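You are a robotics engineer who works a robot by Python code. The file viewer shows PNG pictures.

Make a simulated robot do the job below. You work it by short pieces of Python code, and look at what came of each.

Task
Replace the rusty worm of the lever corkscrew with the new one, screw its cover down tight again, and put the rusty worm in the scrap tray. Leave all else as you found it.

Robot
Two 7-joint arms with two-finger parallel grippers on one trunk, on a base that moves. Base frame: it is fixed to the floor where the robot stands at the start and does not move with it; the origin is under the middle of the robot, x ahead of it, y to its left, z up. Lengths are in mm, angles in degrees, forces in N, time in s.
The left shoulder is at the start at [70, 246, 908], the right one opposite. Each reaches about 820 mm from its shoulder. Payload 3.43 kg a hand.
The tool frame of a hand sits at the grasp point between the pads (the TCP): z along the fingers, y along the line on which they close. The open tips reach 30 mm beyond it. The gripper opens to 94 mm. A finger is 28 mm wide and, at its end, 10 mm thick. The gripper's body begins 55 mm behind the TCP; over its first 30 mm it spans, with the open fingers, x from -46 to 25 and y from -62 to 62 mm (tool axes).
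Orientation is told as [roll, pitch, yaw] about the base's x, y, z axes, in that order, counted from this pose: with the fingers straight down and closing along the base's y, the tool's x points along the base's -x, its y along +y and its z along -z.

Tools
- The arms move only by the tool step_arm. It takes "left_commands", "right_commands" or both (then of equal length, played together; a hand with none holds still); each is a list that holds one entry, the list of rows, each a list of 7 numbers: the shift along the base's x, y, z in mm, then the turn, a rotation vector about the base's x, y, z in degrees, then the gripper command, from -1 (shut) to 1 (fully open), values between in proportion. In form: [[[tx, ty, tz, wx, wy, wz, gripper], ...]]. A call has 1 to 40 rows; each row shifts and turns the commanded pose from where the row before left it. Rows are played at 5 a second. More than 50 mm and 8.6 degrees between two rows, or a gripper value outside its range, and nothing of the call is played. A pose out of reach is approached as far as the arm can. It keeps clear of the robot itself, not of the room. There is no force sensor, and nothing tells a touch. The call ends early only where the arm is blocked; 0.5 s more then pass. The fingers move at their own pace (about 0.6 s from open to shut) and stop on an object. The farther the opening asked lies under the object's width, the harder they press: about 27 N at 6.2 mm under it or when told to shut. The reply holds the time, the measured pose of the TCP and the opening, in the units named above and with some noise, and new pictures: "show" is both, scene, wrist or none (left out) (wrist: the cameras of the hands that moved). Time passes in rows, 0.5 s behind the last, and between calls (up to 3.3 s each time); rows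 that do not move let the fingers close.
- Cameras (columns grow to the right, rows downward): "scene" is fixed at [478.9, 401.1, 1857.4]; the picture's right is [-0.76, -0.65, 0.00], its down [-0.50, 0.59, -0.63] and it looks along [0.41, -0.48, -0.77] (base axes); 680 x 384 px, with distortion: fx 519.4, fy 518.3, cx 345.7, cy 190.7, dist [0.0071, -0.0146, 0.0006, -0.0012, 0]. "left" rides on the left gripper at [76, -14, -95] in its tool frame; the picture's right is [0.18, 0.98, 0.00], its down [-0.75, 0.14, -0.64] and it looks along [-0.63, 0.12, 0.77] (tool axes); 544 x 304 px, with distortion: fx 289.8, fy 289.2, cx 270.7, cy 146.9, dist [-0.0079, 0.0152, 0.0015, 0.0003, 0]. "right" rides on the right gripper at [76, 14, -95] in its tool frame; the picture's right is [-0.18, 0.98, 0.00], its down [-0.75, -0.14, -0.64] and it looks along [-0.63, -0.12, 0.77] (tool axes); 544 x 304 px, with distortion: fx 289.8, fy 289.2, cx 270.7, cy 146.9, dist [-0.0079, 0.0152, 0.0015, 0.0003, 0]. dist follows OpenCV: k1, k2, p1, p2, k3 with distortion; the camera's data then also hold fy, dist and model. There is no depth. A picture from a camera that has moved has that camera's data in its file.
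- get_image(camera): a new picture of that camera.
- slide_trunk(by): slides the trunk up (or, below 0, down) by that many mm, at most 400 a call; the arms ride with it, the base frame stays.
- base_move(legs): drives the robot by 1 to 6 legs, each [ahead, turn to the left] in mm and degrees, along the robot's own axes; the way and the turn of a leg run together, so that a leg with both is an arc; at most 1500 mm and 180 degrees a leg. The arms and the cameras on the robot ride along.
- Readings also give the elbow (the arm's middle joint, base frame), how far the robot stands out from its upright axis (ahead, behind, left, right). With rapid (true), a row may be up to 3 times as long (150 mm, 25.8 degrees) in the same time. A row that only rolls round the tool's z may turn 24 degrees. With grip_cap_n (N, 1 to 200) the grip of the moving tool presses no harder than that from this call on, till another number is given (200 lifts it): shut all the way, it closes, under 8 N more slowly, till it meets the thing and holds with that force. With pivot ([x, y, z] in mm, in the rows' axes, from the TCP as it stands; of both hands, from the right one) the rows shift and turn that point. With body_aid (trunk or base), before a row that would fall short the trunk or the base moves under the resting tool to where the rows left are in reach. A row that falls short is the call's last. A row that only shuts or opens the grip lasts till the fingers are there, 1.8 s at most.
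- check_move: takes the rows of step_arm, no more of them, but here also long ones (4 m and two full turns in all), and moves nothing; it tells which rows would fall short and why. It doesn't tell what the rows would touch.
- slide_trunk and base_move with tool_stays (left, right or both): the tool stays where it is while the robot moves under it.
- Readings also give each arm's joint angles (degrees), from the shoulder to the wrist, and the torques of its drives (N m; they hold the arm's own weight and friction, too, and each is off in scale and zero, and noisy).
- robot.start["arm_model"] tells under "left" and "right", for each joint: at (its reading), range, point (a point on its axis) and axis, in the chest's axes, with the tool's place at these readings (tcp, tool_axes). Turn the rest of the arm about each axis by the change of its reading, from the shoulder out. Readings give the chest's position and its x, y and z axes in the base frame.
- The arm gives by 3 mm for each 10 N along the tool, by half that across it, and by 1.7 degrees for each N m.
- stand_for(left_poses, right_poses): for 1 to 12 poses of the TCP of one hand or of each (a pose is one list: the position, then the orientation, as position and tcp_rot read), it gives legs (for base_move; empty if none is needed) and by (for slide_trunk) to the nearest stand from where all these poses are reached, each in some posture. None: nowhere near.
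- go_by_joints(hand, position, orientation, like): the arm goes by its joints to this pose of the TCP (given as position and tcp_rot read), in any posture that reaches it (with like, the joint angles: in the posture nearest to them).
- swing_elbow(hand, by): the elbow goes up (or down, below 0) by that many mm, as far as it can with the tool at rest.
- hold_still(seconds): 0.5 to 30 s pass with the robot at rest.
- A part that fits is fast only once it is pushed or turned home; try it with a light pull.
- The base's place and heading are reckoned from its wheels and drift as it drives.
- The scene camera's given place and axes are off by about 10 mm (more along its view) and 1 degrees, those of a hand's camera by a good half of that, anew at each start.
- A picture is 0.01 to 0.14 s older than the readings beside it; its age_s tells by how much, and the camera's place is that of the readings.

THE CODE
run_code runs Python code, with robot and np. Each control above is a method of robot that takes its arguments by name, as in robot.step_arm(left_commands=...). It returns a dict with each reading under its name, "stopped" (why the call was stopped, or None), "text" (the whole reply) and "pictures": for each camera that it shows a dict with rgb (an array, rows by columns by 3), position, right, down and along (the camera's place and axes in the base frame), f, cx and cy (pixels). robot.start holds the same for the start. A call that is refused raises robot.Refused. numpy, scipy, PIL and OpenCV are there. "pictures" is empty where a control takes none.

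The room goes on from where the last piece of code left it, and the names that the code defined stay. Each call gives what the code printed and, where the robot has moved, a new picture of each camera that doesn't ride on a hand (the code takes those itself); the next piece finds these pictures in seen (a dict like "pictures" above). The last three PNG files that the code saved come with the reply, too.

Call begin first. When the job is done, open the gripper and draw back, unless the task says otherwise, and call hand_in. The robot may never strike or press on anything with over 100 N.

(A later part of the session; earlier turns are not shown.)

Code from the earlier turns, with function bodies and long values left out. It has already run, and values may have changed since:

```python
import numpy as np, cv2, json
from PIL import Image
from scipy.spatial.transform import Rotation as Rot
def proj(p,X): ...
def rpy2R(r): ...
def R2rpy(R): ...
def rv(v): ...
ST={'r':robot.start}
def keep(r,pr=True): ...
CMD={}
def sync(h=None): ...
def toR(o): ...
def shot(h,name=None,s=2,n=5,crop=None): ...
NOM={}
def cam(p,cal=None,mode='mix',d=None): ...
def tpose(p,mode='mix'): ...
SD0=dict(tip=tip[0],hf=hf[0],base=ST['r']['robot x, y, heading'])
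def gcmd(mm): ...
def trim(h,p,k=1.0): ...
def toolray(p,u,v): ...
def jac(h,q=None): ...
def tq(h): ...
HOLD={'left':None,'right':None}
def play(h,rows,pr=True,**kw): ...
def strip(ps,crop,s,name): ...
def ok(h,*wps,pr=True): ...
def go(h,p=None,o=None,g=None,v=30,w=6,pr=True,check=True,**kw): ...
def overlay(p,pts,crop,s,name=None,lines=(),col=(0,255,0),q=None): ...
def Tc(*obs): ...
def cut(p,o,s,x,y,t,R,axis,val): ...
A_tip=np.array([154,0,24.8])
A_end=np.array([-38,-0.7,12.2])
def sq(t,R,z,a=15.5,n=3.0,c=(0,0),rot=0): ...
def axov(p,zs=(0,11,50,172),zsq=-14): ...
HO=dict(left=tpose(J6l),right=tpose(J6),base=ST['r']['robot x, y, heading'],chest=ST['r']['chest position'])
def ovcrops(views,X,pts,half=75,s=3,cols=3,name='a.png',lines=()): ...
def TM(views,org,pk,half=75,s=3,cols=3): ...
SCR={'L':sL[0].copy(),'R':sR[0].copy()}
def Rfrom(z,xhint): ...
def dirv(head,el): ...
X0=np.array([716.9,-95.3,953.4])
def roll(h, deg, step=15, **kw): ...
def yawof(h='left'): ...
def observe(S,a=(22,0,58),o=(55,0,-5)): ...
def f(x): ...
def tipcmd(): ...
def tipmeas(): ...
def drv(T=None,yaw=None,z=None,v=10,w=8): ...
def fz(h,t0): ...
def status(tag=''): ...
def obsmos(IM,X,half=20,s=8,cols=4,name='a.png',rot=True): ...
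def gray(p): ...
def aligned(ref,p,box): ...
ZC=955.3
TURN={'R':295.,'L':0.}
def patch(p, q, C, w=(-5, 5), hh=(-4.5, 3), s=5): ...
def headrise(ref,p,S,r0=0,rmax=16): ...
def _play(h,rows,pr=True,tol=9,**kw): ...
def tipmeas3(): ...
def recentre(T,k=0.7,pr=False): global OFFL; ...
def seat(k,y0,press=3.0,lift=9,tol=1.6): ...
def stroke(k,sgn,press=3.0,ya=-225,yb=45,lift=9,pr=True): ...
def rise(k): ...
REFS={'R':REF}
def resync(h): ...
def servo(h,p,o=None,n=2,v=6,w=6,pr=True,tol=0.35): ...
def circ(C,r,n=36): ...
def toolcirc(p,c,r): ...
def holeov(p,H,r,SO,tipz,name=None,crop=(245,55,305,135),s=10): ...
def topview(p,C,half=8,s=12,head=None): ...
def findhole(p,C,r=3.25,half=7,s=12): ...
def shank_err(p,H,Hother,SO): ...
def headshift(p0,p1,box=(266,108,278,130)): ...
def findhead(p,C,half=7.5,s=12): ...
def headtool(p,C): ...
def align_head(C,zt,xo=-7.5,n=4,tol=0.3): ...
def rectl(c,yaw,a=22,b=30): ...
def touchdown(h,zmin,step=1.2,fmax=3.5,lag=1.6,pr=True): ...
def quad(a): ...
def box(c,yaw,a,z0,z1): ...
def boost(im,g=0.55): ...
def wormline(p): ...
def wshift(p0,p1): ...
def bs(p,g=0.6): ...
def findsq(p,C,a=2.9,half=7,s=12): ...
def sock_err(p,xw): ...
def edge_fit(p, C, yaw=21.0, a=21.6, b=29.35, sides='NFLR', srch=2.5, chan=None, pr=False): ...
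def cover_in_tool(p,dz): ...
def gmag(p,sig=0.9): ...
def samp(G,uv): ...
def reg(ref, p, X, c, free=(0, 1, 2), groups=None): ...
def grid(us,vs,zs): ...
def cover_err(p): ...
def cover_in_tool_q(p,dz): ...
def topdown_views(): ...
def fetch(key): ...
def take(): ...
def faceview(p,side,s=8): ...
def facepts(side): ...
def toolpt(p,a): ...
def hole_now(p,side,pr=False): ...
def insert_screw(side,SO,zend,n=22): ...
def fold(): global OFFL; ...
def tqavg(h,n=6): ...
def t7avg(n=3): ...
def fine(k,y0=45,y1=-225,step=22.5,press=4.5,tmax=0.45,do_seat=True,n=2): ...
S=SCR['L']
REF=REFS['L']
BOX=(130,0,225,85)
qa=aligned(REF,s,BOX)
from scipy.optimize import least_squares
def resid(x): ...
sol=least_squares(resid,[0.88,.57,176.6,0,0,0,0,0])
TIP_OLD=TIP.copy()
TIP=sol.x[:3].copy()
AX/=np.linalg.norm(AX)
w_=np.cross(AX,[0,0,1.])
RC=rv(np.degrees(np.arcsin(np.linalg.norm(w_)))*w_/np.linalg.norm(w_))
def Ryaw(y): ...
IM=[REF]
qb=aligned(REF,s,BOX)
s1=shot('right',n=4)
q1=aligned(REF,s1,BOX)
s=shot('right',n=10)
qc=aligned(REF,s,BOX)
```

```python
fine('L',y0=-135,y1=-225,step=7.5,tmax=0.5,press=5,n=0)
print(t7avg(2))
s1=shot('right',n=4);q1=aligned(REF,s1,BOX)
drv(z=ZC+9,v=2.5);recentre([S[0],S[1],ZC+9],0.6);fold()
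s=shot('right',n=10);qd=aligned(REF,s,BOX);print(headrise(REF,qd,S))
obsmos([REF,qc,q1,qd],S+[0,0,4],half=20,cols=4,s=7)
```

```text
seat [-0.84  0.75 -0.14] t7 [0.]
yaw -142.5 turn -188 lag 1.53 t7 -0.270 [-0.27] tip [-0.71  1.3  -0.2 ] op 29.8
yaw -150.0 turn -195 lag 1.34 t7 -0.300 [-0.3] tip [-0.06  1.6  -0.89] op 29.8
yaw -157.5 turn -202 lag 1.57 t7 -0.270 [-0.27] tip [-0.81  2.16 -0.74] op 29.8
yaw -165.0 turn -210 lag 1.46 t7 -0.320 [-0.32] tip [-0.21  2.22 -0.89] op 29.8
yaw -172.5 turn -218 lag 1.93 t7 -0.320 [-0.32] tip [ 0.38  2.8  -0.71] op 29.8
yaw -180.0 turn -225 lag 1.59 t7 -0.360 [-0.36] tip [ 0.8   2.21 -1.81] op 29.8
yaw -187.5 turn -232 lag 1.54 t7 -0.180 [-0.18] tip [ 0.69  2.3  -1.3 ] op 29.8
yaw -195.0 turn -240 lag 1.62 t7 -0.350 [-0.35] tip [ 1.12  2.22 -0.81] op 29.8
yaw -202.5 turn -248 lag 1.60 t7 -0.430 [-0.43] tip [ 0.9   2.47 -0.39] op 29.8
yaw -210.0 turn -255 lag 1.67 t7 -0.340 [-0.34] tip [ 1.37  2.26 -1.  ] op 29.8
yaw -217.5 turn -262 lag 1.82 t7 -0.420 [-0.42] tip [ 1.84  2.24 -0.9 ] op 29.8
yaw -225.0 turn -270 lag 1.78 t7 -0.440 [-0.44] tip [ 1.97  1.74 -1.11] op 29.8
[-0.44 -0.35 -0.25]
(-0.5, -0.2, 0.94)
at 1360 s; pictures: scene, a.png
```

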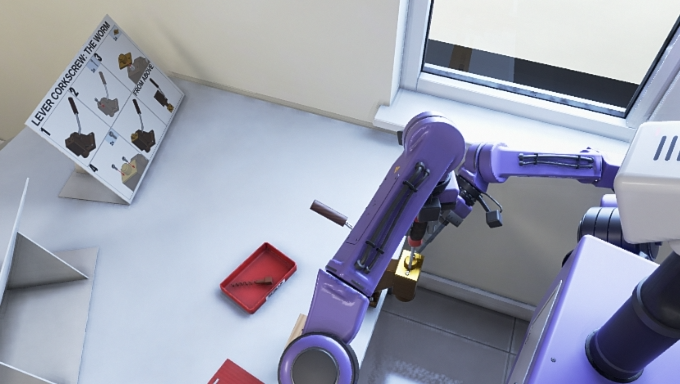

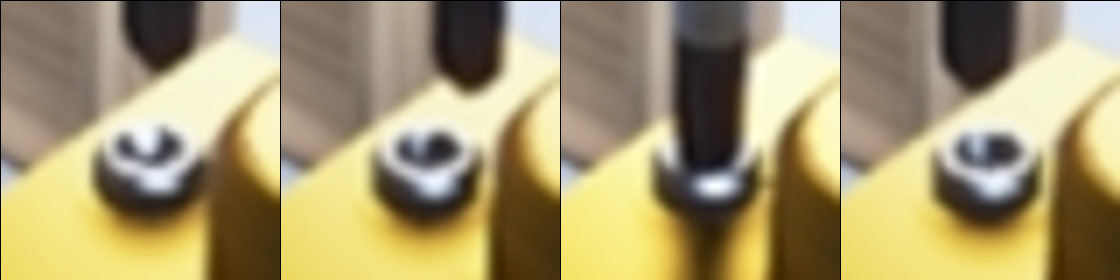

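```python
drv(z=985,v=6)
S=SCR['R'];REF=REFS['R'];BOX=(150,0,245,75)
s=servo('right',*tpose(REF))
drv([S[0],S[1],985],-90,v=6,w=8.5)
e=recentre([S[0],S[1],975],0.7,pr=True)
e=recentre([S[0],S[1],ZC+9.6],0.7,pr=True);fold()
s=shot('right',n=8);qa=aligned(REF,s,BOX);print(qa['shift'],headrise(REF,qa,S))
obsmos([REF,qa],S+[0,0,5],half=24,cols=2)
```

```text
right at [ 742.69 -164.11  993.9 ] err [-0.23  0.15  0.04] [ 0.28 -0.04  0.01] op 0.0
   e [-0.16  0.52  0.37] OFFL [-0.11  0.37  0.26]
   e [-0.87  0.23  0.48] OFFL [-0.72  0.53  0.6 ]
[-0.06 -0.06] (0.2, 0.0, 0.96)
at 1369 s; pictures: scene, a.png
```

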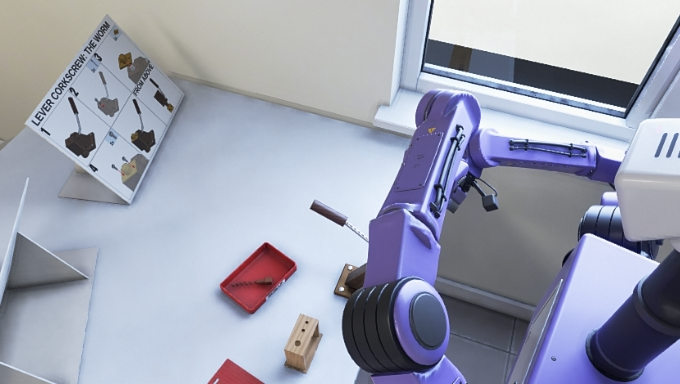

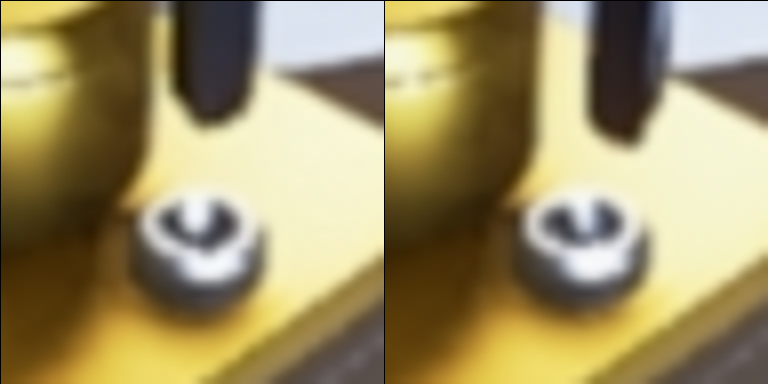

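```python
VW=[];IM=[]
for y in [-225,-135,-45,45]:
    drv([S[0],S[1],ZC+12],y,w=8.5,v=4)
    pl=shot('left',n=4);pr_=shot('right',n=5);VW.append((pl,pr_))
tiles=[];X0c,Y0c=250,20
for pl,pr_ in VW:
    t,R=tpose(pl);P=t+R@TIP
    a=np.array(Image.fromarray(pr_['rgb'][Y0c:Y0c+40,X0c:X0c+60]).resize((480,320),Image.BICUBIC))
    u,v=proj(cam(pr_),P)[0];print((u-X0c+.5)*8,(v-Y0c+.5)*8)
    cv2.drawMarker(a,(int((u-X0c+.5)*8),int((v-Y0c+.5)*8)),(0,255,0),cv2.MARKER_CROSS,14,1)
    tiles.append(a)
Image.fromarray(np.vstack([np.hstack(tiles[:2]),np.hstack(tiles[2:])])).save('a.png')
```

```text
185.6341217397112 160.87054952676056
202.7910481953145 161.3835039376621
177.85515676811974 139.55465852487816
180.79138231779416 171.1597636530464
at 1381 s; pictures: scene, a.png
```

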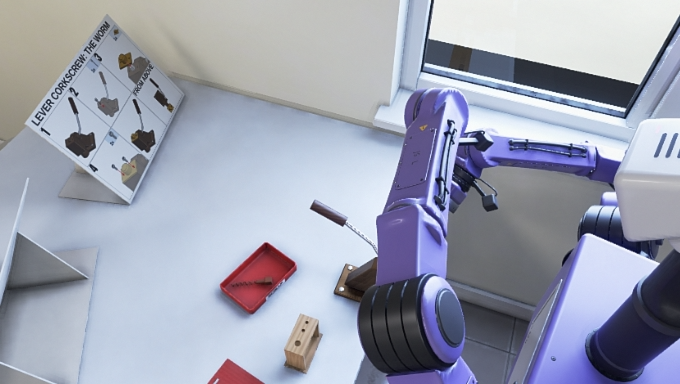

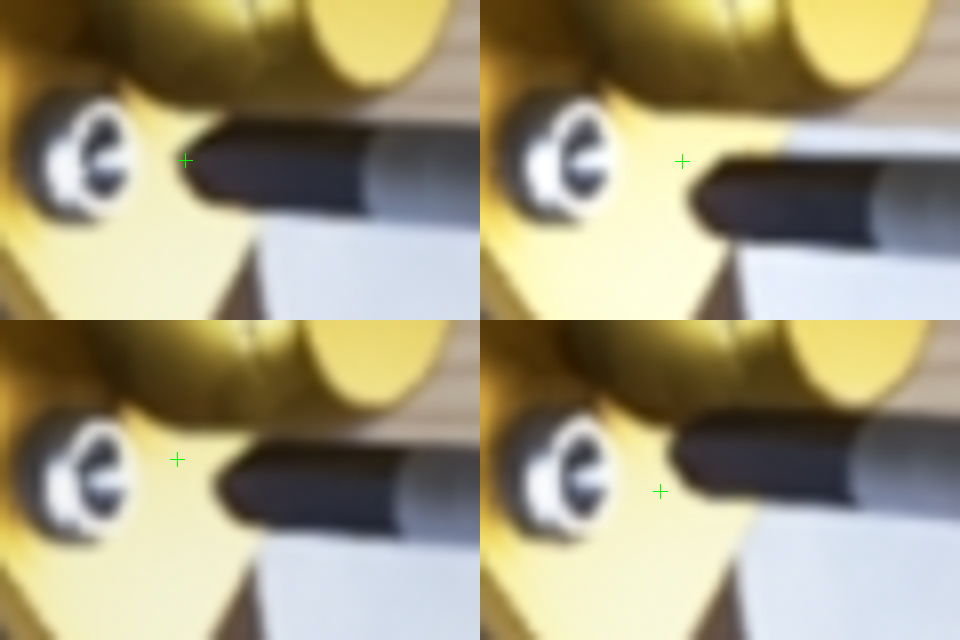

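```python
tp=np.array([(178,162),(688-480,200),(214,485-320),(667-480,453-320)])/8-0.5+[X0c,Y0c]
def resid(x):
    out=[]
    for (pl,pr_),a in zip(VW,tp):
        t,R=tpose(pl);out+=list(proj(cam(pr_),t+x[3:]+R@x[:3])[0]-a)
    return np.array(out+list(x[3:]*0.5)+[x[2]-176.6])
sol=least_squares(resid,[*TIP,0,0,0]);print(TIP,sol.x,np.round(sol.fun,2))
TIP=sol.x[:3].copy()
AX=np.array([(TIP[0]-.36)/TIP[2],(TIP[1]-.17)/TIP[2],1.]);AX/=np.linalg.norm(AX)
w_=np.cross(AX,[0,0,1.]);RC=rv(np.degrees(np.arcsin(np.linalg.norm(w_)))*w_/np.linalg.norm(w_))
drv([S[0],S[1],ZC+11],0,w=8,v=4)
recentre([S[0],S[1],ZC+9.6],0.7);recentre([S[0],S[1],ZC+9.6],0.5);fold()
s=shot('right',n=8);qa=aligned(REF,s,BOX);print(qa['shift'],headrise(REF,qa,S),tipmeas3()-[S[0],S[1],ZC])
obsmos([REF,qa],S+[0,0,5],half=24,cols=2)
```

```text
[ -5.39  -4.66 176.6 ] [ -5.21  -2.26 176.5    0.51   0.16   0.37] [-0.49 -0.38 -0.2   0.8  -0.63 -1.23  1.25  0.77  0.25  0.08  0.19 -0.1 ]
[-0.12  0.01] (0.2, 0.0, 0.96) [-0.37  0.11  9.46]
at 1384 s; pictures: scene, a.png
```

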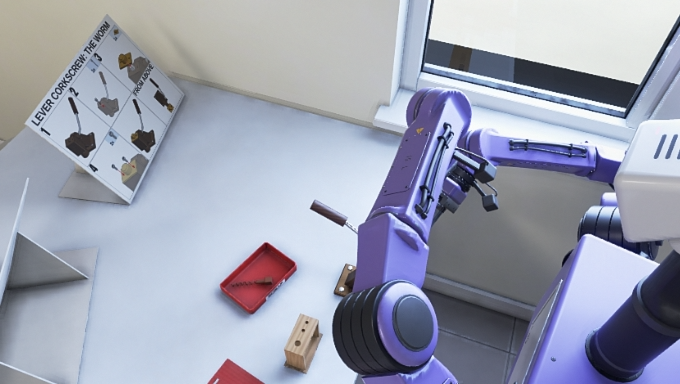

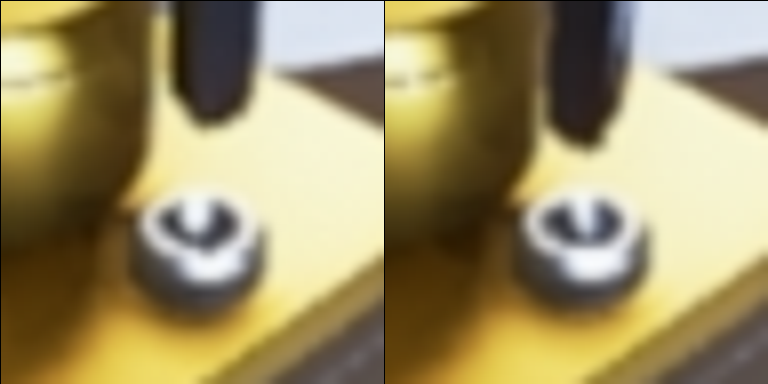

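```python
TURN['R']=-225
fine('R',y0=0,y1=-135,step=7.5,tmax=0.415,press=5,n=0)
print(t7avg(2))
drv(z=ZC+9,v=2.5);recentre([S[0],S[1],ZC+9],0.6);fold()
s=shot('right',n=10);qd=aligned(REF,s,BOX);print(qd['shift'],headrise(REF,qd,S))
obsmos([REF,qa,qd],S+[0,0,4],half=20,cols=3,s=8)
```

```text
seat [ 0.76  0.72 -0.19] t7 [-0.07]
yaw -7.5 turn -232 lag 1.78 t7 -0.380 [-0.38] tip [ 0.76  0.46 -0.83] op 29.8
yaw -15.0 turn -240 lag 1.57 t7 -0.380 [-0.38] tip [ 0.14  0.75 -0.98] op 29.7
yaw -22.5 turn -248 lag 1.57 t7 -0.410 [-0.41] tip [ 0.41  0.56 -0.42] op 29.7
yaw -30.0 turn -255 lag 1.56 t7 -0.410 [-0.41] tip [ 0.36  0.54 -0.66] op 29.7
yaw -37.5 turn -262 lag 1.64 t7 -0.380 [-0.38] tip [-0.01  0.45 -0.85] op 29.7
yaw -45.0 turn -270 lag 1.60 t7 -0.460 [-0.46] tip [ 0.14  0.38 -0.98] op 29.7
resistance
[-0.46 -0.23 -0.17]
[-0.25  0.1 ] (0.1, -0.2, 0.92)
at 1395 s; pictures: scene, a.png
```

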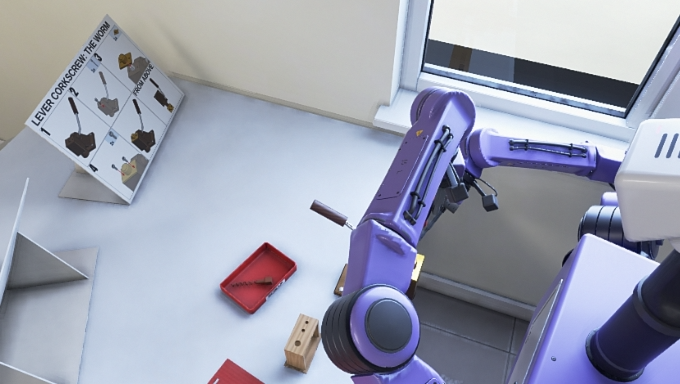

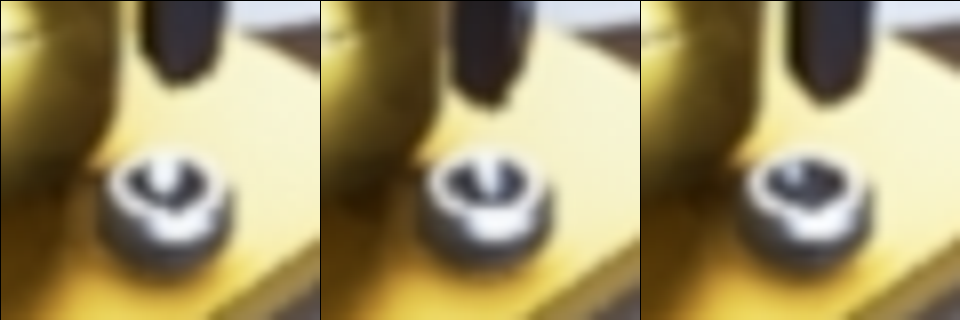

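```python
drv(z=990,v=6)
s=servo('right',*tpose(REF),n=3,tol=0.25);s=shot('right',n=16);RN=s
crop=(170,0,330,90)
a=np.vstack([overlay(p,[],crop,7) for p in (REF,s)]);Image.fromarray(a).save('a.png')
print(tpose(s)[0]-tpose(REF)[0])
```

```text
right at [ 743.07 -164.55  993.45] err [ 0.15 -0.28 -0.41] [-0.15 -0.33  0.01] op 0.0
[ 0.15 -0.28 -0.41]
at 1398 s; pictures: scene, a.png
```

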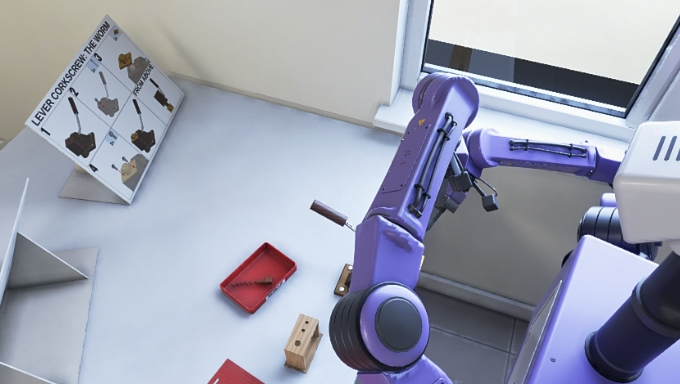

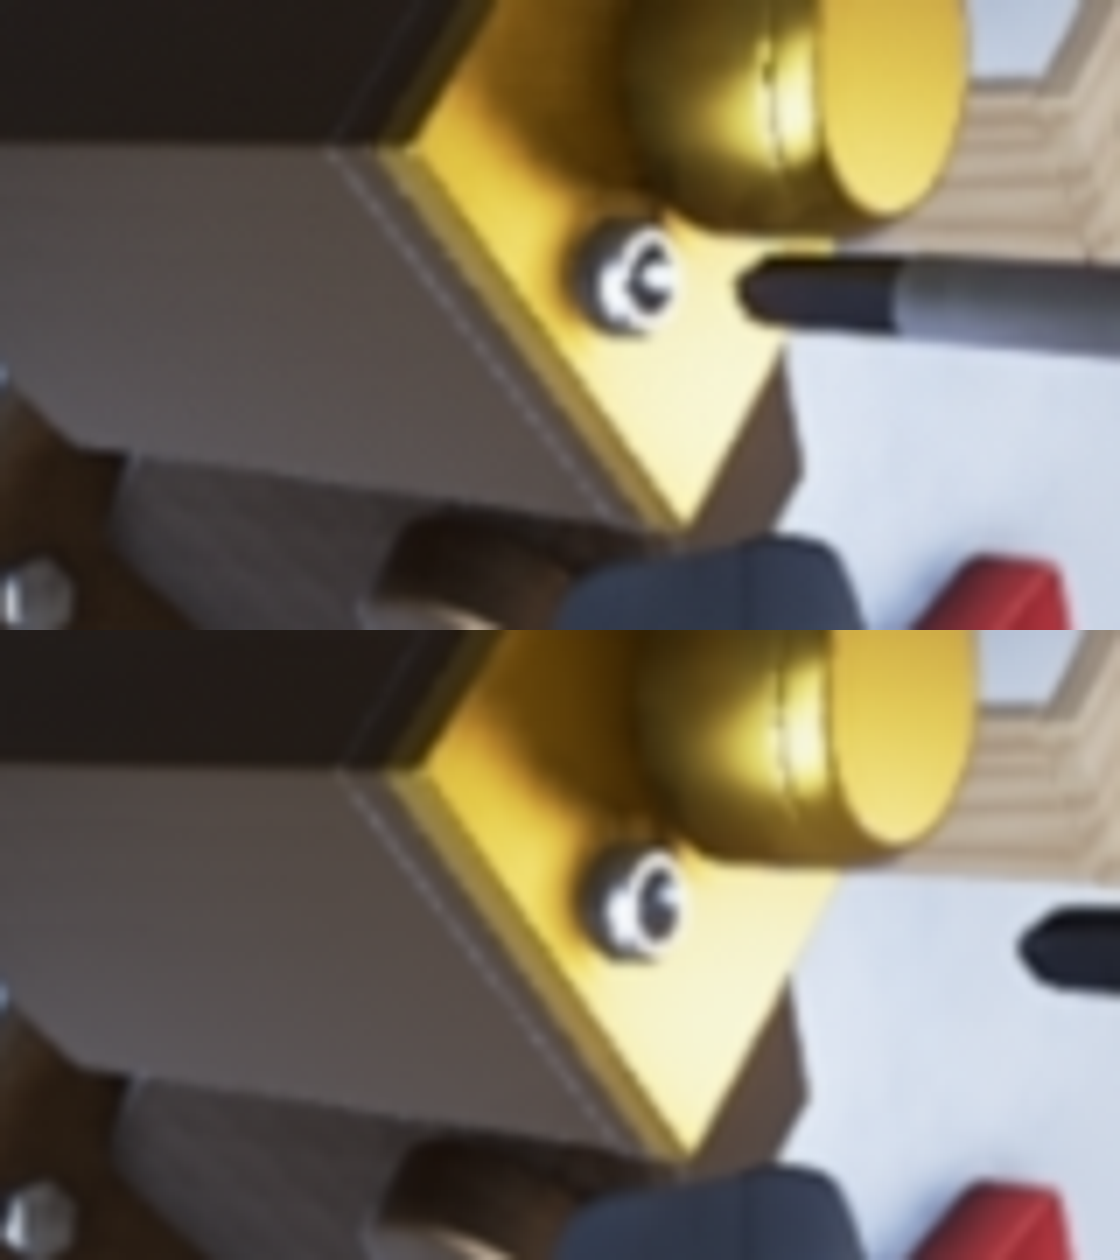

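```python
def lshift(A,B,c,r,rin=0,cin=None,up=4):
    def f(p):
        g=np.log(p['rgb'].astype(np.float32)+12)
        return cv2.resize(g,None,fx=up,fy=up,interpolation=cv2.INTER_CUBIC)
    a,b=f(A),f(B);yy,xx=np.mgrid[:a.shape[0],:a.shape[1]];X=(xx+.5)/up-.5;Y=(yy+.5)/up-.5
    m=np.hypot(X-c[0],Y-c[1])<r
    if rin: m&=np.hypot(X-cin[0],Y-cin[1])>rin
    xs=xx[m].astype(np.float32);ys=yy[m].astype(np.float32);av=a[m]
    from scipy.ndimage import map_coordinates
    def res(d):
        bv=np.stack([map_coordinates(b[...,k],[ys+d[1]*up,xs+d[0]*up],order=1,mode='nearest') for k in range(3)],1)
        A_=av-av.mean(0);B_=bv-bv.mean(0);g=(A_*B_).sum()/(B_*B_).sum();return (A_-g*B_).ravel()
    best=min((least_squares(res,x0,diff_step=None,x_scale=1,jac='3-point',loss='soft_l1',f_scale=0.1) for x0 in ([0.1,.1],[1.5,0.1],[-1.5,1.5],[-3,2.5])),key=lambda s:s.cost)
    return best.x
P=lambda x,y:(170+x/7-.5,y/7-.5)
for nm,c,r,rin,cin in [('head',P(620,277),10,5,P(652,277)),('seam corner',P(330,150),6,0,None),('cover corner',P(410,150),6,0,None),('cover far corner',P(680,490),6,0,None),('knob top',P(880,160),11,0,None),('body corner',P(100,440),7,0,None)]:
    print(nm,np.round(lshift(REF,RN,c,r,rin,cin),2))
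u0=proj(cam(REF),S)[0];print('px per mm z',proj(cam(REF),S+[0,0,1])[0]-u0)
```

```text
head [ 1.12 -0.71]
seam corner [ 1.29 -0.86]
cover corner [ 1.35 -0.92]
cover far corner [ 0.7  -0.22]
knob top [1.62 0.09]
body corner [ 0.41 -1.16]
px per mm z [1.46 0.09]
at 1398 s; pictures: none, as the robot has not moved
```

```python
print(HO, A_tip, A_end, SD0)
fold()
go('right',[745,-230,1040],[55,0,-5],v=15)
drv(z=1060,v=15)
drv(yaw=10,w=8)
go('right',[760,-260,1120],[20,0,10],v=20)
print(ST['r']['text'])
```

```text
{'left': (array([ 873.29,   53.52, 1154.07]), array([[-0.92, -0.36,  0.17],
       [-0.38,  0.67, -0.64],
       [ 0.12, -0.65, -0.75]])), 'right': (array([ 892.6 ,  -20.59, 1095.94]), array([[ 0.18, -0.97, -0.19],
       [-0.69, -0.26,  0.68],
       [-0.7 ,  0.  , -0.71]])), 'base': [406.3, 1.6, 19.8], 'chest': [405.2, 1.6, 1158.2]} [154.    0.   24.8] [-38.   -0.7  12.2] {'tip': array([1064.73,  -93.75,  808.99]), 'hf': array([1117.18, -178.89,  812.59]), 'base': [407.1, 4.9, 19.7], 'G': array([1125.57, -192.52,  812.59]), 'yaw': np.float64(-58.36490771242026), 'grip': (array([1125.69, -191.68,  834.31]), array([[-0.52,  0.85, -0.  ],
       [ 0.85,  0.52,  0.01],
       [ 0.01,  0.  , -1.  ]]))}
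right cmd [ 745. -230. 1040.] [55.  0. -5.] err [0.4 1.5 1.4] [-0.2   0.02  0.1 ] op 0.0 q [144.1, 117.5, 45.1, 129.4, -33.0, -89.6, 61.8] elb [435.7, -515.6, 1053.2]
right cmd [ 760. -260. 1120.] [20. -0. 10.] err [ 0.2  0.6 -0.6] [0.08 0.12 0.4 ] op 0.0 q [146.6, 87.0, 56.7, 119.4, -18.3, -119.9, 78.2] elb [524.5, -519.1, 1184.5]
time_s: 1406.0
left_position: [725.4, -116.2, 1234.9]
left_tcp_rot: [0.7, 1.7, 10.7]
left_opening: 29.7
left_joint angles: [127.7, -17.4, 94.5, 53.3, -4.8, -134.1, 127.6]
left_joint torques: [11.55, 9.11, 6.15, -6.04, 0.04, 0.06, -0.07]
left_elbow: [582.0, 165.8, 1327.8]
right_position: [760.2, -259.4, 1119.4]
right_tcp_rot: [20.1, 0.1, 10.4]
right_opening: 0.0
right_joint angles: [146.6, 87.0, 56.7, 119.4, -18.3, -119.9, 78.2]
right_joint torques: [7.63, -9.19, 7.3, -0.4, 0.34, 0.39, 0.11]
right_elbow: [524.5, -519.1, 1184.5]
right joints allow a turn about the tool's z of: [90.0, -250.0]
trunk travel left (down, up): [-739.0, 101.0]
robot x, y, heading: [326.8, -12.7, 9.9]
stands out: [439.0, 272.0, 314.0, 601.0]
chest position: [328.9, -12.4, 1159.6]
chest axes: [[0.985, 0.1726, -0.0003], [-0.1726, 0.985, -0.0001], [0.0003, 0.0001, 1.0]]
at 1406 s; pictures: scene
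```

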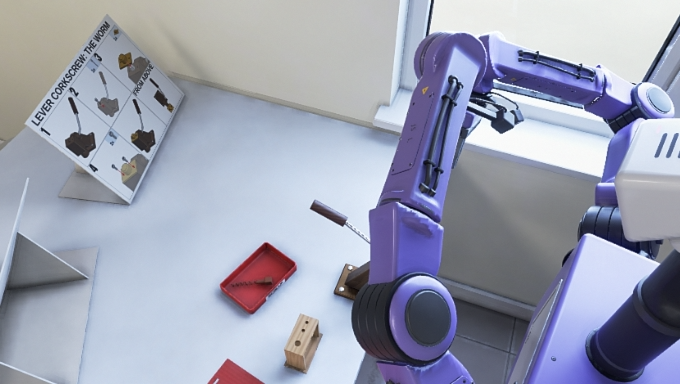

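```python
go('left',[740,70,1245],[0,0,15],v=25)
def lookpose(h,X,o,dist):
    R=toR(o);C=R@NOM[h][1];return np.array(X)-C[:,2]*dist-R@NOM[h][0]
o=[20,0,10]
p=X0+np.array([0,0,0])
pp=lookpose('right',X0,o,215);print(pp)
pp=np.array([705,-150,1060.])
go('right',pp,o,v=20)
s=shot('right','a.png',n=8)
```

```text
left cmd [ 740.   70. 1245.] [ 0.  0. 15.] err [ 0.3 -1.1 -0.5] [0.1  0.03 0.8 ] op 29.7 q [126.7, 17.3, 91.9, 83.9, -6.2, -133.4, 127.2] elb [570.9, 336.7, 1329.4]
[ 660.96 -118.77 1022.53]
right cmd [ 705. -150. 1060.] [20.  0. 10.] err [-0.9  0.7 -1.5] [-0.04  0.2   0.2 ] op 0.0 q [141.3, 78.2, 53.5, 136.7, -34.6, -91.3, 81.5] elb [554.5, -505.8, 1213.1]
at 1410 s; pictures: scene, a.png
```

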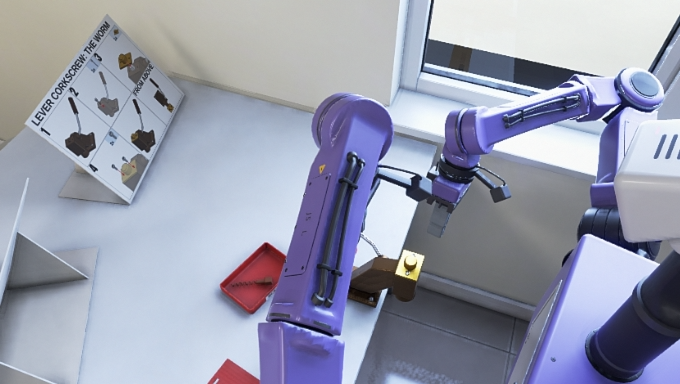

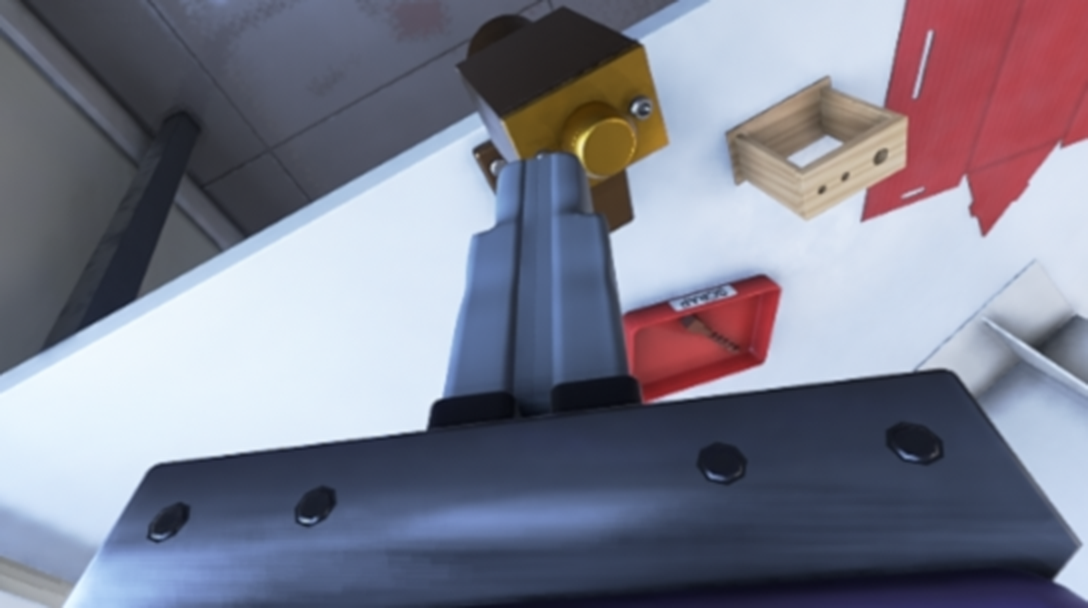

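```python
go('right',[760,-240,1130],[0,0,30],v=25)
r=keep(robot.base_move(legs=[[80,0],[0,10]]))
print(r['text'])
sync();resync('left');resync('right')
print(CMD)
```

```text
right cmd [ 760. -240. 1130.] [ 0. -0. 30.] err [ 1.  -1.1  1.1] [ 0.05 -0.09  0.1 ] op 0.0 q [151.2, 72.4, 53.1, 121.7, -20.6, -125.2, 69.7] elb [554.2, -495.6, 1246.5]
t 1414.0 stopped None base [408.9, 3.0, 19.8] chest z 1157.7
  left [800.5, 152.6, 1245.1] [-0.1, 0.2, 26.0] op 29.7 q [126.0, 17.2, 92.8, 83.8, -6.3, -134.2, 128.1] elb [587.0, 386.2, 1327.2]
  right [872.9, -149.5, 1129.2] [0.0, 0.0, 40.1] op 0.0 q [151.3, 72.3, 53.0, 121.5, -20.4, -125.3, 69.7] elb [717.3, -436.3, 1249.8]
time_s: 1414.0
left_position: [800.5, 152.6, 1245.1]
left_tcp_rot: [-0.1, 0.2, 26.0]
left_opening: 29.7
left_joint angles: [126.0, 17.2, 92.8, 83.8, -6.3, -134.2, 128.1]
left_joint torques: [13.21, 2.58, 7.41, -6.39, 0.09, 0.0, -0.02]
left_elbow: [587.0, 386.2, 1327.2]
right_position: [872.9, -149.5, 1129.2]
right_tcp_rot: [0.0, 0.0, 40.1]
right_opening: 0.0
right_joint angles: [151.3, 72.3, 53.0, 121.5, -20.4, -125.3, 69.7]
right_joint torques: [8.01, -7.52, 6.91, -1.55, 0.02, 0.14, 0.04]
right_elbow: [717.3, -436.3, 1249.8]
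trunk travel left (down, up): [-739.0, 101.0]
robot x, y, heading: [408.9, 3.0, 19.8]
stands out: [480.0, 272.0, 367.0, 590.0]
chest position: [407.8, 1.1, 1157.7]
chest axes: [[0.9399, 0.3416, -0.0006], [-0.3416, 0.9399, 0.0004], [0.0007, -0.0002, 1.0]]
{'left': (array([ 800.36,  152.48, 1244.44]), array([[-0.9 , -0.44, -0.  ],
       [-0.44,  0.9 , -0.  ],
       [ 0.  , -0.  , -1.  ]])), 'right': (array([ 872.98, -148.66, 1129.52]), array([[-0.76, -0.64,  0.  ],
       [-0.64,  0.76,  0.  ],
       [-0.  , -0.  , -1.  ]]))}
at 1414 s; pictures: scene
```

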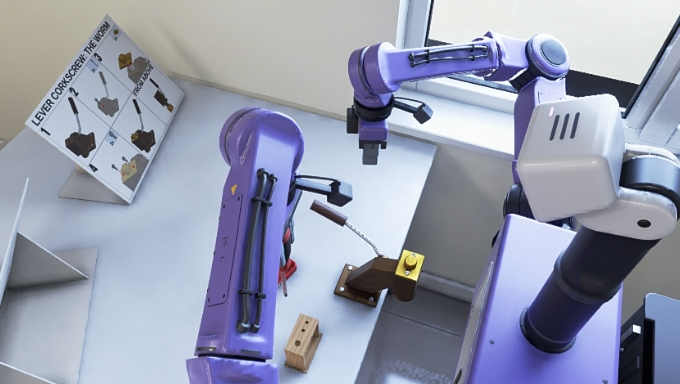

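```python
DZ=np.array([0,0,25.])
RL=Rot.from_matrix(HO['left'][1]).as_matrix();RR=Rot.from_matrix(HO['right'][1]).as_matrix()
pL=HO['left'][0]+DZ;pR=HO['right'][0]+DZ
print(R2rpy(RL),R2rpy(RR))
print(RR.T@(pL+RL@(TIP_OLD*[.5,.5,1]-[0,0,60])-pR), RR.T@RL[:,2])
wait=pR-100*RR[:,2]
print(ok('right',([900,-130,1170],[0,-20,75]),(wait,RR),(pR,RR)))
print(ok('left',([850,110,1230],[-20,4,22]),(pL,RL@RC)))
```

```text
[-40.98   6.94  22.74] [  0.28 -44.74 104.86]
[21.    0.09 20.55] [1.   0.   0.07]
right every row is in reach
True
left every row is in reach
True
at 1414 s; pictures: scene
```

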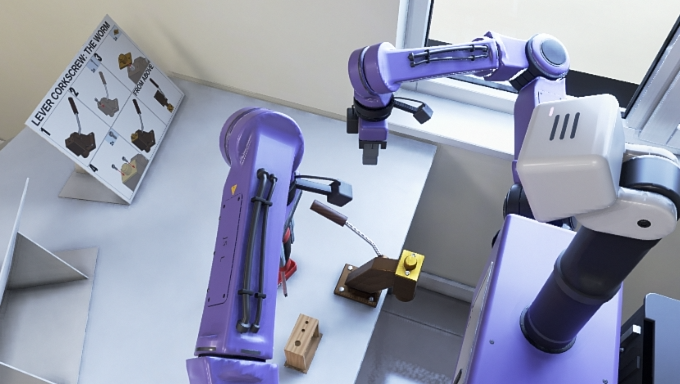

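```python
HOLD['right']=None
go('right',[900,-130,1170],[0,-20,75],g=gcmd(48),v=20,grip_cap_n=200)
go('right',wait,RR,v=20)
go('left',[850,110,1230],[-20,4,22],v=20)
go('left',pL,RL@RC,v=15)
pl=servo('left',pL,RL@RC)
pr_=servo('right',pR-55*RR[:,2],RR,v=12)
t,R=tpose(pl);axis=lambda t,R:[t+R@(TIP-AX*s_) for s_ in (0,100,203)]
a=np.vstack([overlay(p,axis(t,R),(0,0,544,304),2,lines=[axis(t,R)]) for p in (pr_,pl)]);Image.fromarray(a).save('a.png')
```

```text
right cmd [ 900. -130. 1170.] [  0. -20.  75.] err [ 0.7 -0.7  0.1] [ 0.05  0.18 -0.03] op 48.7 q [146.4, 78.5, 63.1, 117.2, -25.8, -111.1, 22.4] elb [703.8, -447.3, 1223.4]
right cmd [ 911.12  -88.5  1191.97] [  0.28 -44.74 104.86] err [-0.02  0.8   1.73] [-0.06  0.07  0.03] op 48.7 q [136.7, 76.5, 65.9, 106.0, -8.5, -96.7, -23.1] elb [721.7, -440.2, 1216.4]
left cmd [ 850.  110. 1230.] [-20.   4.  22.] err [0.  1.6 0.7] [-0.06 -0.13  0.01] op 29.7 q [111.5, 15.4, 104.8, 79.4, -23.5, -116.5, 114.4] elb [618.9, 394.7, 1268.4]
left cmd [ 873.29   53.52 1179.07] [-40.35   8.31  21.55] err [-0.79  0.28  1.23] [ 0.18 -0.05  0.13] op 29.7 q [94.1, 15.9, 111.7, 87.7, -43.9, -89.6, 105.6] elb [638.0, 406.1, 1192.1]
left at [ 873.49   53.38 1179.19] err [ 0.2  -0.14  0.12] [ 0.05 -0.12  0.03] op 29.7
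right at [ 903.59  -57.7  1160.6 ] err [0.8  0.24 0.59] [-0.05  0.07 -0.05] op 48.7
at 1424 s; pictures: scene, a.png
```

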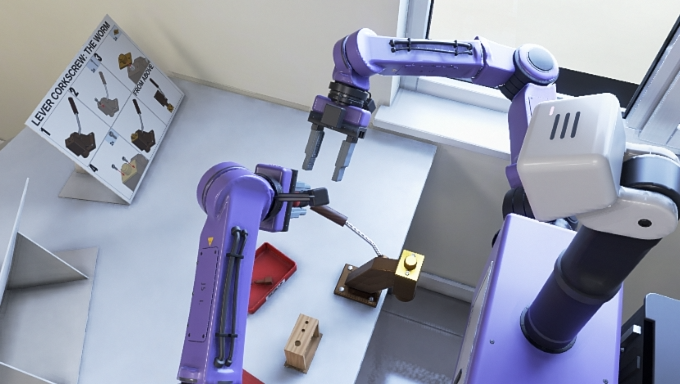

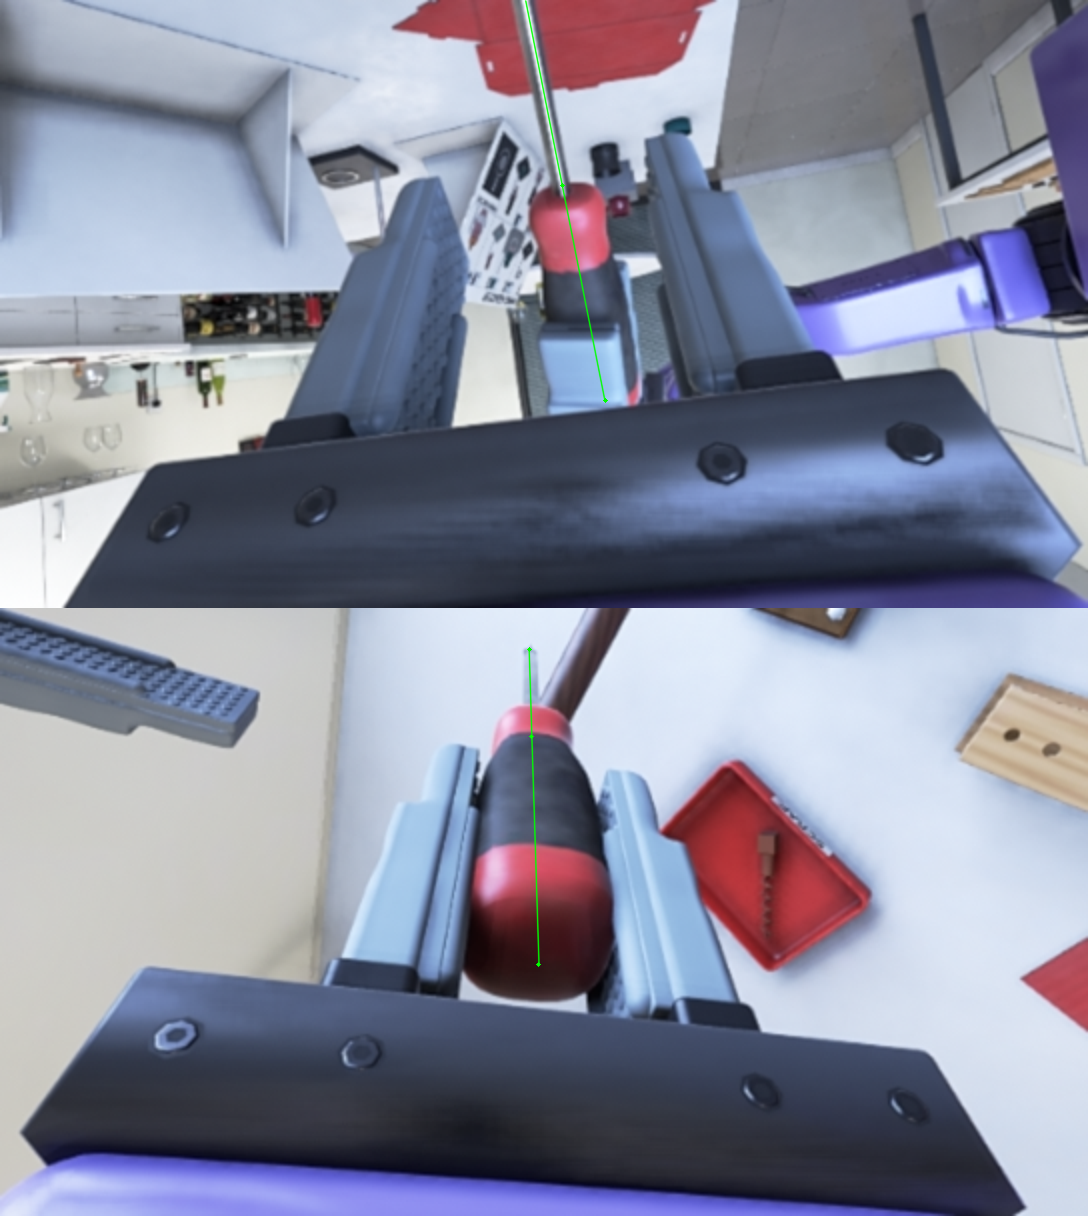

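```python
pr_=servo('right',pR,RR,v=8)
pl=shot('left',n=4);t,R=tpose(pl);tr,Rr=tpose(pr_)
print('shaft in right tool',[Rr.T@(t+R@(TIP-AX*s_)-tr) for s_ in (60,81,100)])
go('right',g=gcmd(14));go('right',g=-1,grip_cap_n=200);go('right',g=-1)
pr_=shot('right',n=4);pl=shot('left',n=4)
a=np.vstack([overlay(p,axis(t,R),(0,0,544,304),2,lines=[axis(t,R)]) for p in (pr_,pl)]);Image.fromarray(a).save('a.png')
print(ST['r']['left_opening'],ST['r']['right_opening'])
```

```text
right at [ 892.55  -20.72 1120.69] err [-0.05 -0.13 -0.24] [ 0.26 -0.29 -0.04] op 48.7
shaft in right tool [array([20.7 , -0.55, 20.23]), array([-0.26, -0.58, 18.89]), array([-19.22,  -0.61,  17.67])]
right cmd [ 892.6   -20.59 1120.94] [  0.28 -44.74 104.86] err [-0.   -0.61  0.46] [ 0.22 -0.22 -0.03] op 13.4 q [127.1, 73.0, 65.4, 115.4, -21.6, -75.7, -29.2] elb [740.3, -425.2, 1218.1]
right cmd [ 892.6   -20.59 1120.94] [  0.28 -44.74 104.86] err [ 0.4  -0.71  0.06] [ 0.22 -0.22  0.07] op 5.2 q [127.1, 73.0, 65.3, 115.3, -21.6, -75.7, -29.4] elb [740.3, -425.2, 1218.1]
right cmd [ 892.6   -20.59 1120.94] [  0.28 -44.74 104.86] err [ 0.4  -0.71 -0.04] [ 0.22 -0.22  0.07] op 5.2 q [127.1, 73.0, 65.4, 115.3, -21.6, -75.7, -29.4] elb [740.3, -425.2, 1218.1]
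29.8 5.2
at 1428 s; pictures: scene, a.png
```

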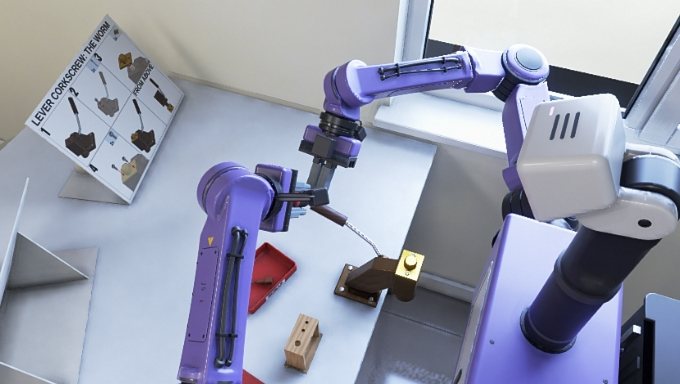

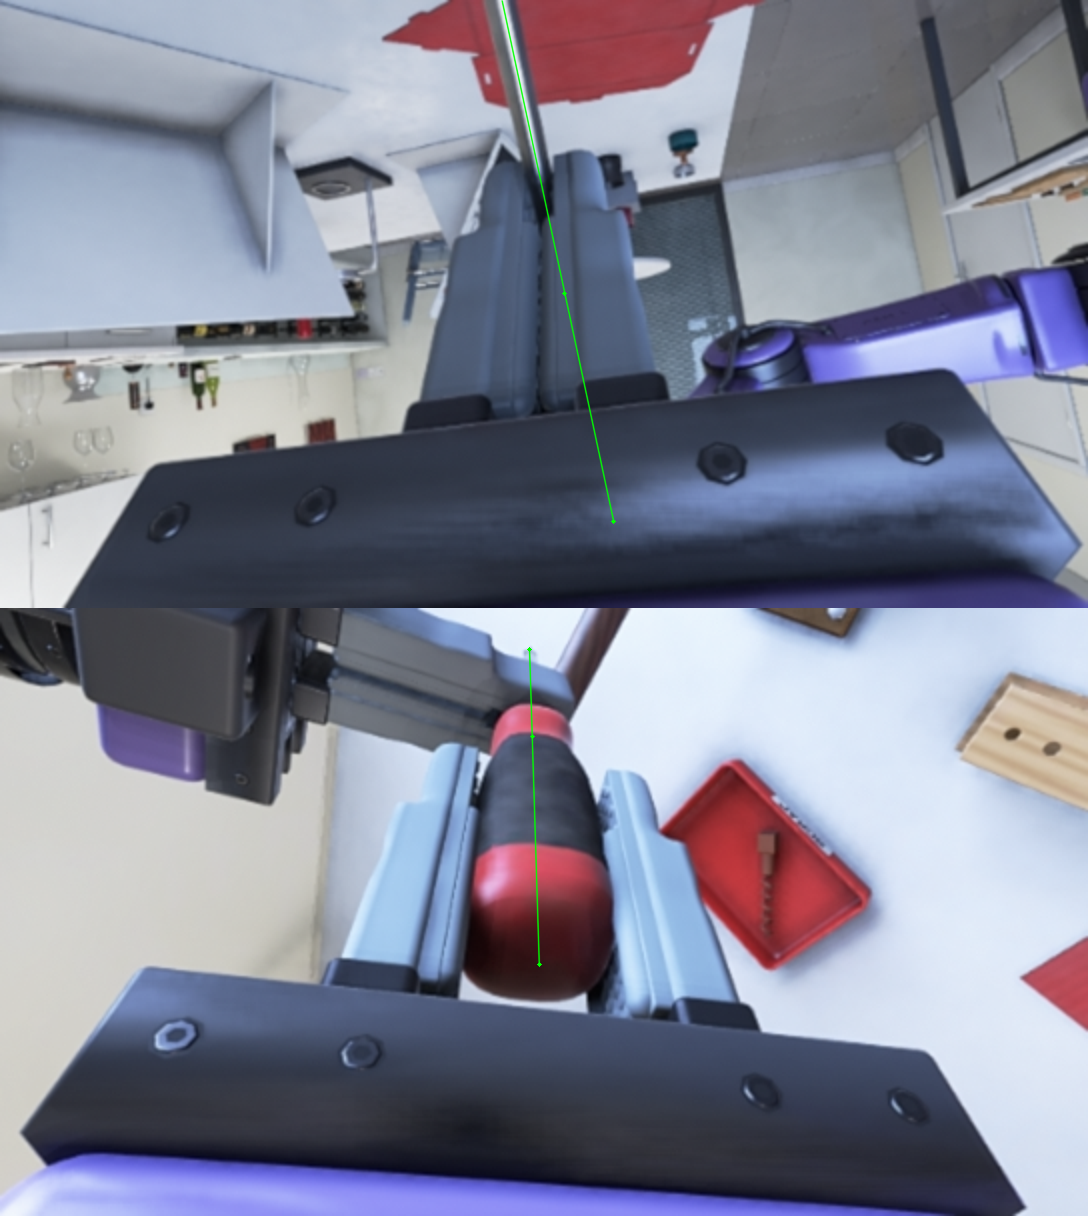

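```python
HOLD['right']=5.2;HOLD['left']=None
go('left',g=gcmd(37));go('left')
pl1=shot('left',n=4)
pL2=pL-28*RL[:,2]
go('left',pL2,RL,v=5,w=1)
pl2=servo('left',pL2,RL,n=1)
pr2=shot('right',n=4)
a=np.vstack([overlay(p,axis(t,R),(0,0,544,304),2,lines=[axis(t,R)]) for p in (pr2,pl2)]);Image.fromarray(a).save('a.png')
print(ST['r']['left_opening'],ST['r']['right_opening'])
```

```text
left cmd [ 873.43   53.42 1179.15] [-40.35   8.22  21.57] err [-1.13 -0.12  1.05] [ 0.03 -0.22  0.04] op 36.9 q [94.1, 15.9, 111.6, 87.9, -44.1, -89.4, 105.6] elb [637.4, 402.1, 1190.5]
left cmd [ 873.43   53.42 1179.15] [-40.35   8.22  21.57] err [-1.13 -0.12  0.95] [ 0.03 -0.22  0.04] op 36.9 q [94.1, 15.9, 111.6, 87.9, -44.0, -89.4, 105.6] elb [637.4, 402.1, 1190.5]
left cmd [ 868.55   71.44 1200.05] [-40.98   6.94  22.74] err [ 0.75 -0.24  0.15] [-0.21  0.2  -0.12] op 36.9 q [94.9, 18.7, 113.4, 89.4, -42.9, -90.8, 106.6] elb [630.2, 415.0, 1199.7]
left at [ 868.77   72.13 1199.77] err [ 0.23  0.69 -0.28] [ 0.09 -0.11 -0.16] op 36.9
36.9 5.2
at 1431 s; pictures: scene, a.png
```

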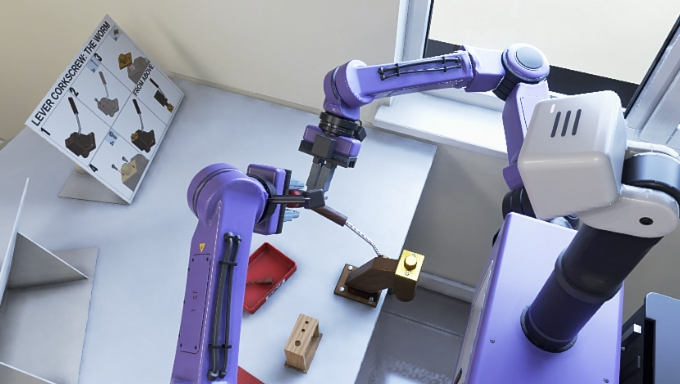

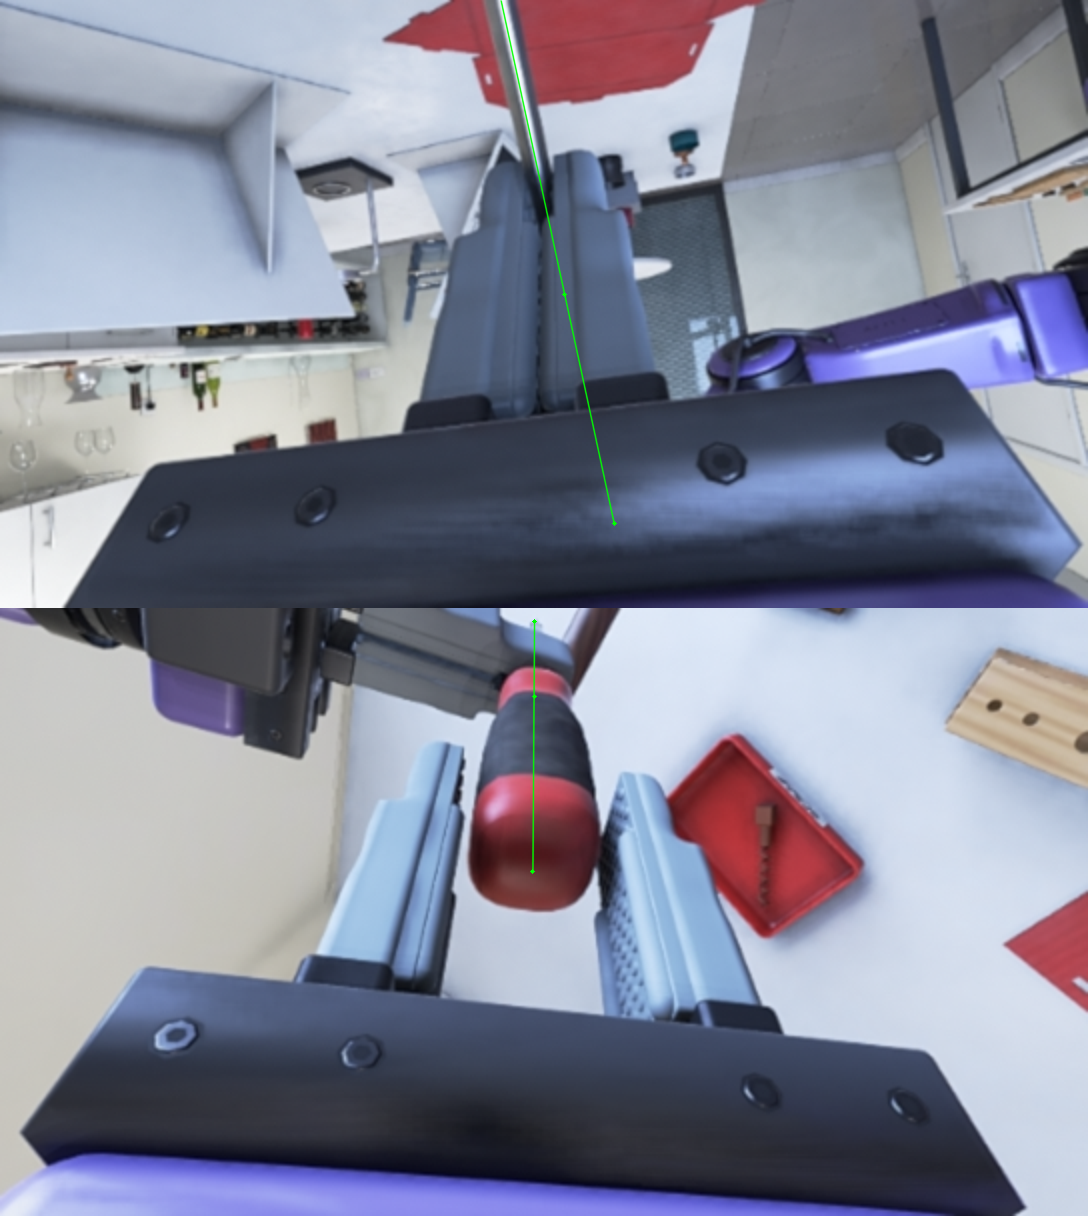

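```python
go('left',g=-1);go('left');HOLD['left']=ST['r']['left_opening'];print(HOLD)
HOLD['right']=None
go('right',g=gcmd(12));go('right')
pl3=shot('left',n=4);pr3=shot('right',n=4)
a=np.vstack([overlay(p,axis(t,R),(0,0,544,304),2,lines=[axis(t,R)]) for p in (pr3,pl3)]);Image.fromarray(a).save('a.png')
print(ST['r']['left_opening'],ST['r']['right_opening'])
```

```text
left cmd [ 868.55   71.44 1200.05] [-40.98   6.94  22.74] err [0.55 0.26 0.05] [ 0.12 -0.1  -0.15] op 29.0 q [95.1, 18.8, 113.3, 89.6, -43.1, -90.8, 106.5] elb [631.3, 418.2, 1200.6]
left cmd [ 868.55   71.44 1200.05] [-40.98   6.94  22.74] err [ 1.25 -0.74 -0.25] [ 0.12 -0.1  -0.15] op 29.0 q [95.1, 18.8, 113.3, 89.6, -43.1, -90.8, 106.5] elb [631.3, 418.2, 1200.6]
{'left': 29.0, 'right': 5.2}
right cmd [ 892.6   -20.59 1120.94] [  0.28 -44.74 104.86] err [1.4  0.39 1.36] [ 0.12 -0.25 -0.03] op 11.9 q [126.9, 72.9, 65.2, 115.5, -21.9, -75.3, -29.5] elb [737.4, -424.1, 1217.5]
right cmd [ 892.6   -20.59 1120.94] [  0.28 -44.74 104.86] err [1.4  0.29 1.26] [ 0.14 -0.31 -0.1 ] op 11.9 q [126.9, 72.9, 65.2, 115.5, -21.9, -75.3, -29.5] elb [737.4, -424.1, 1217.5]
29.0 11.9
at 1433 s; pictures: scene, a.png
```

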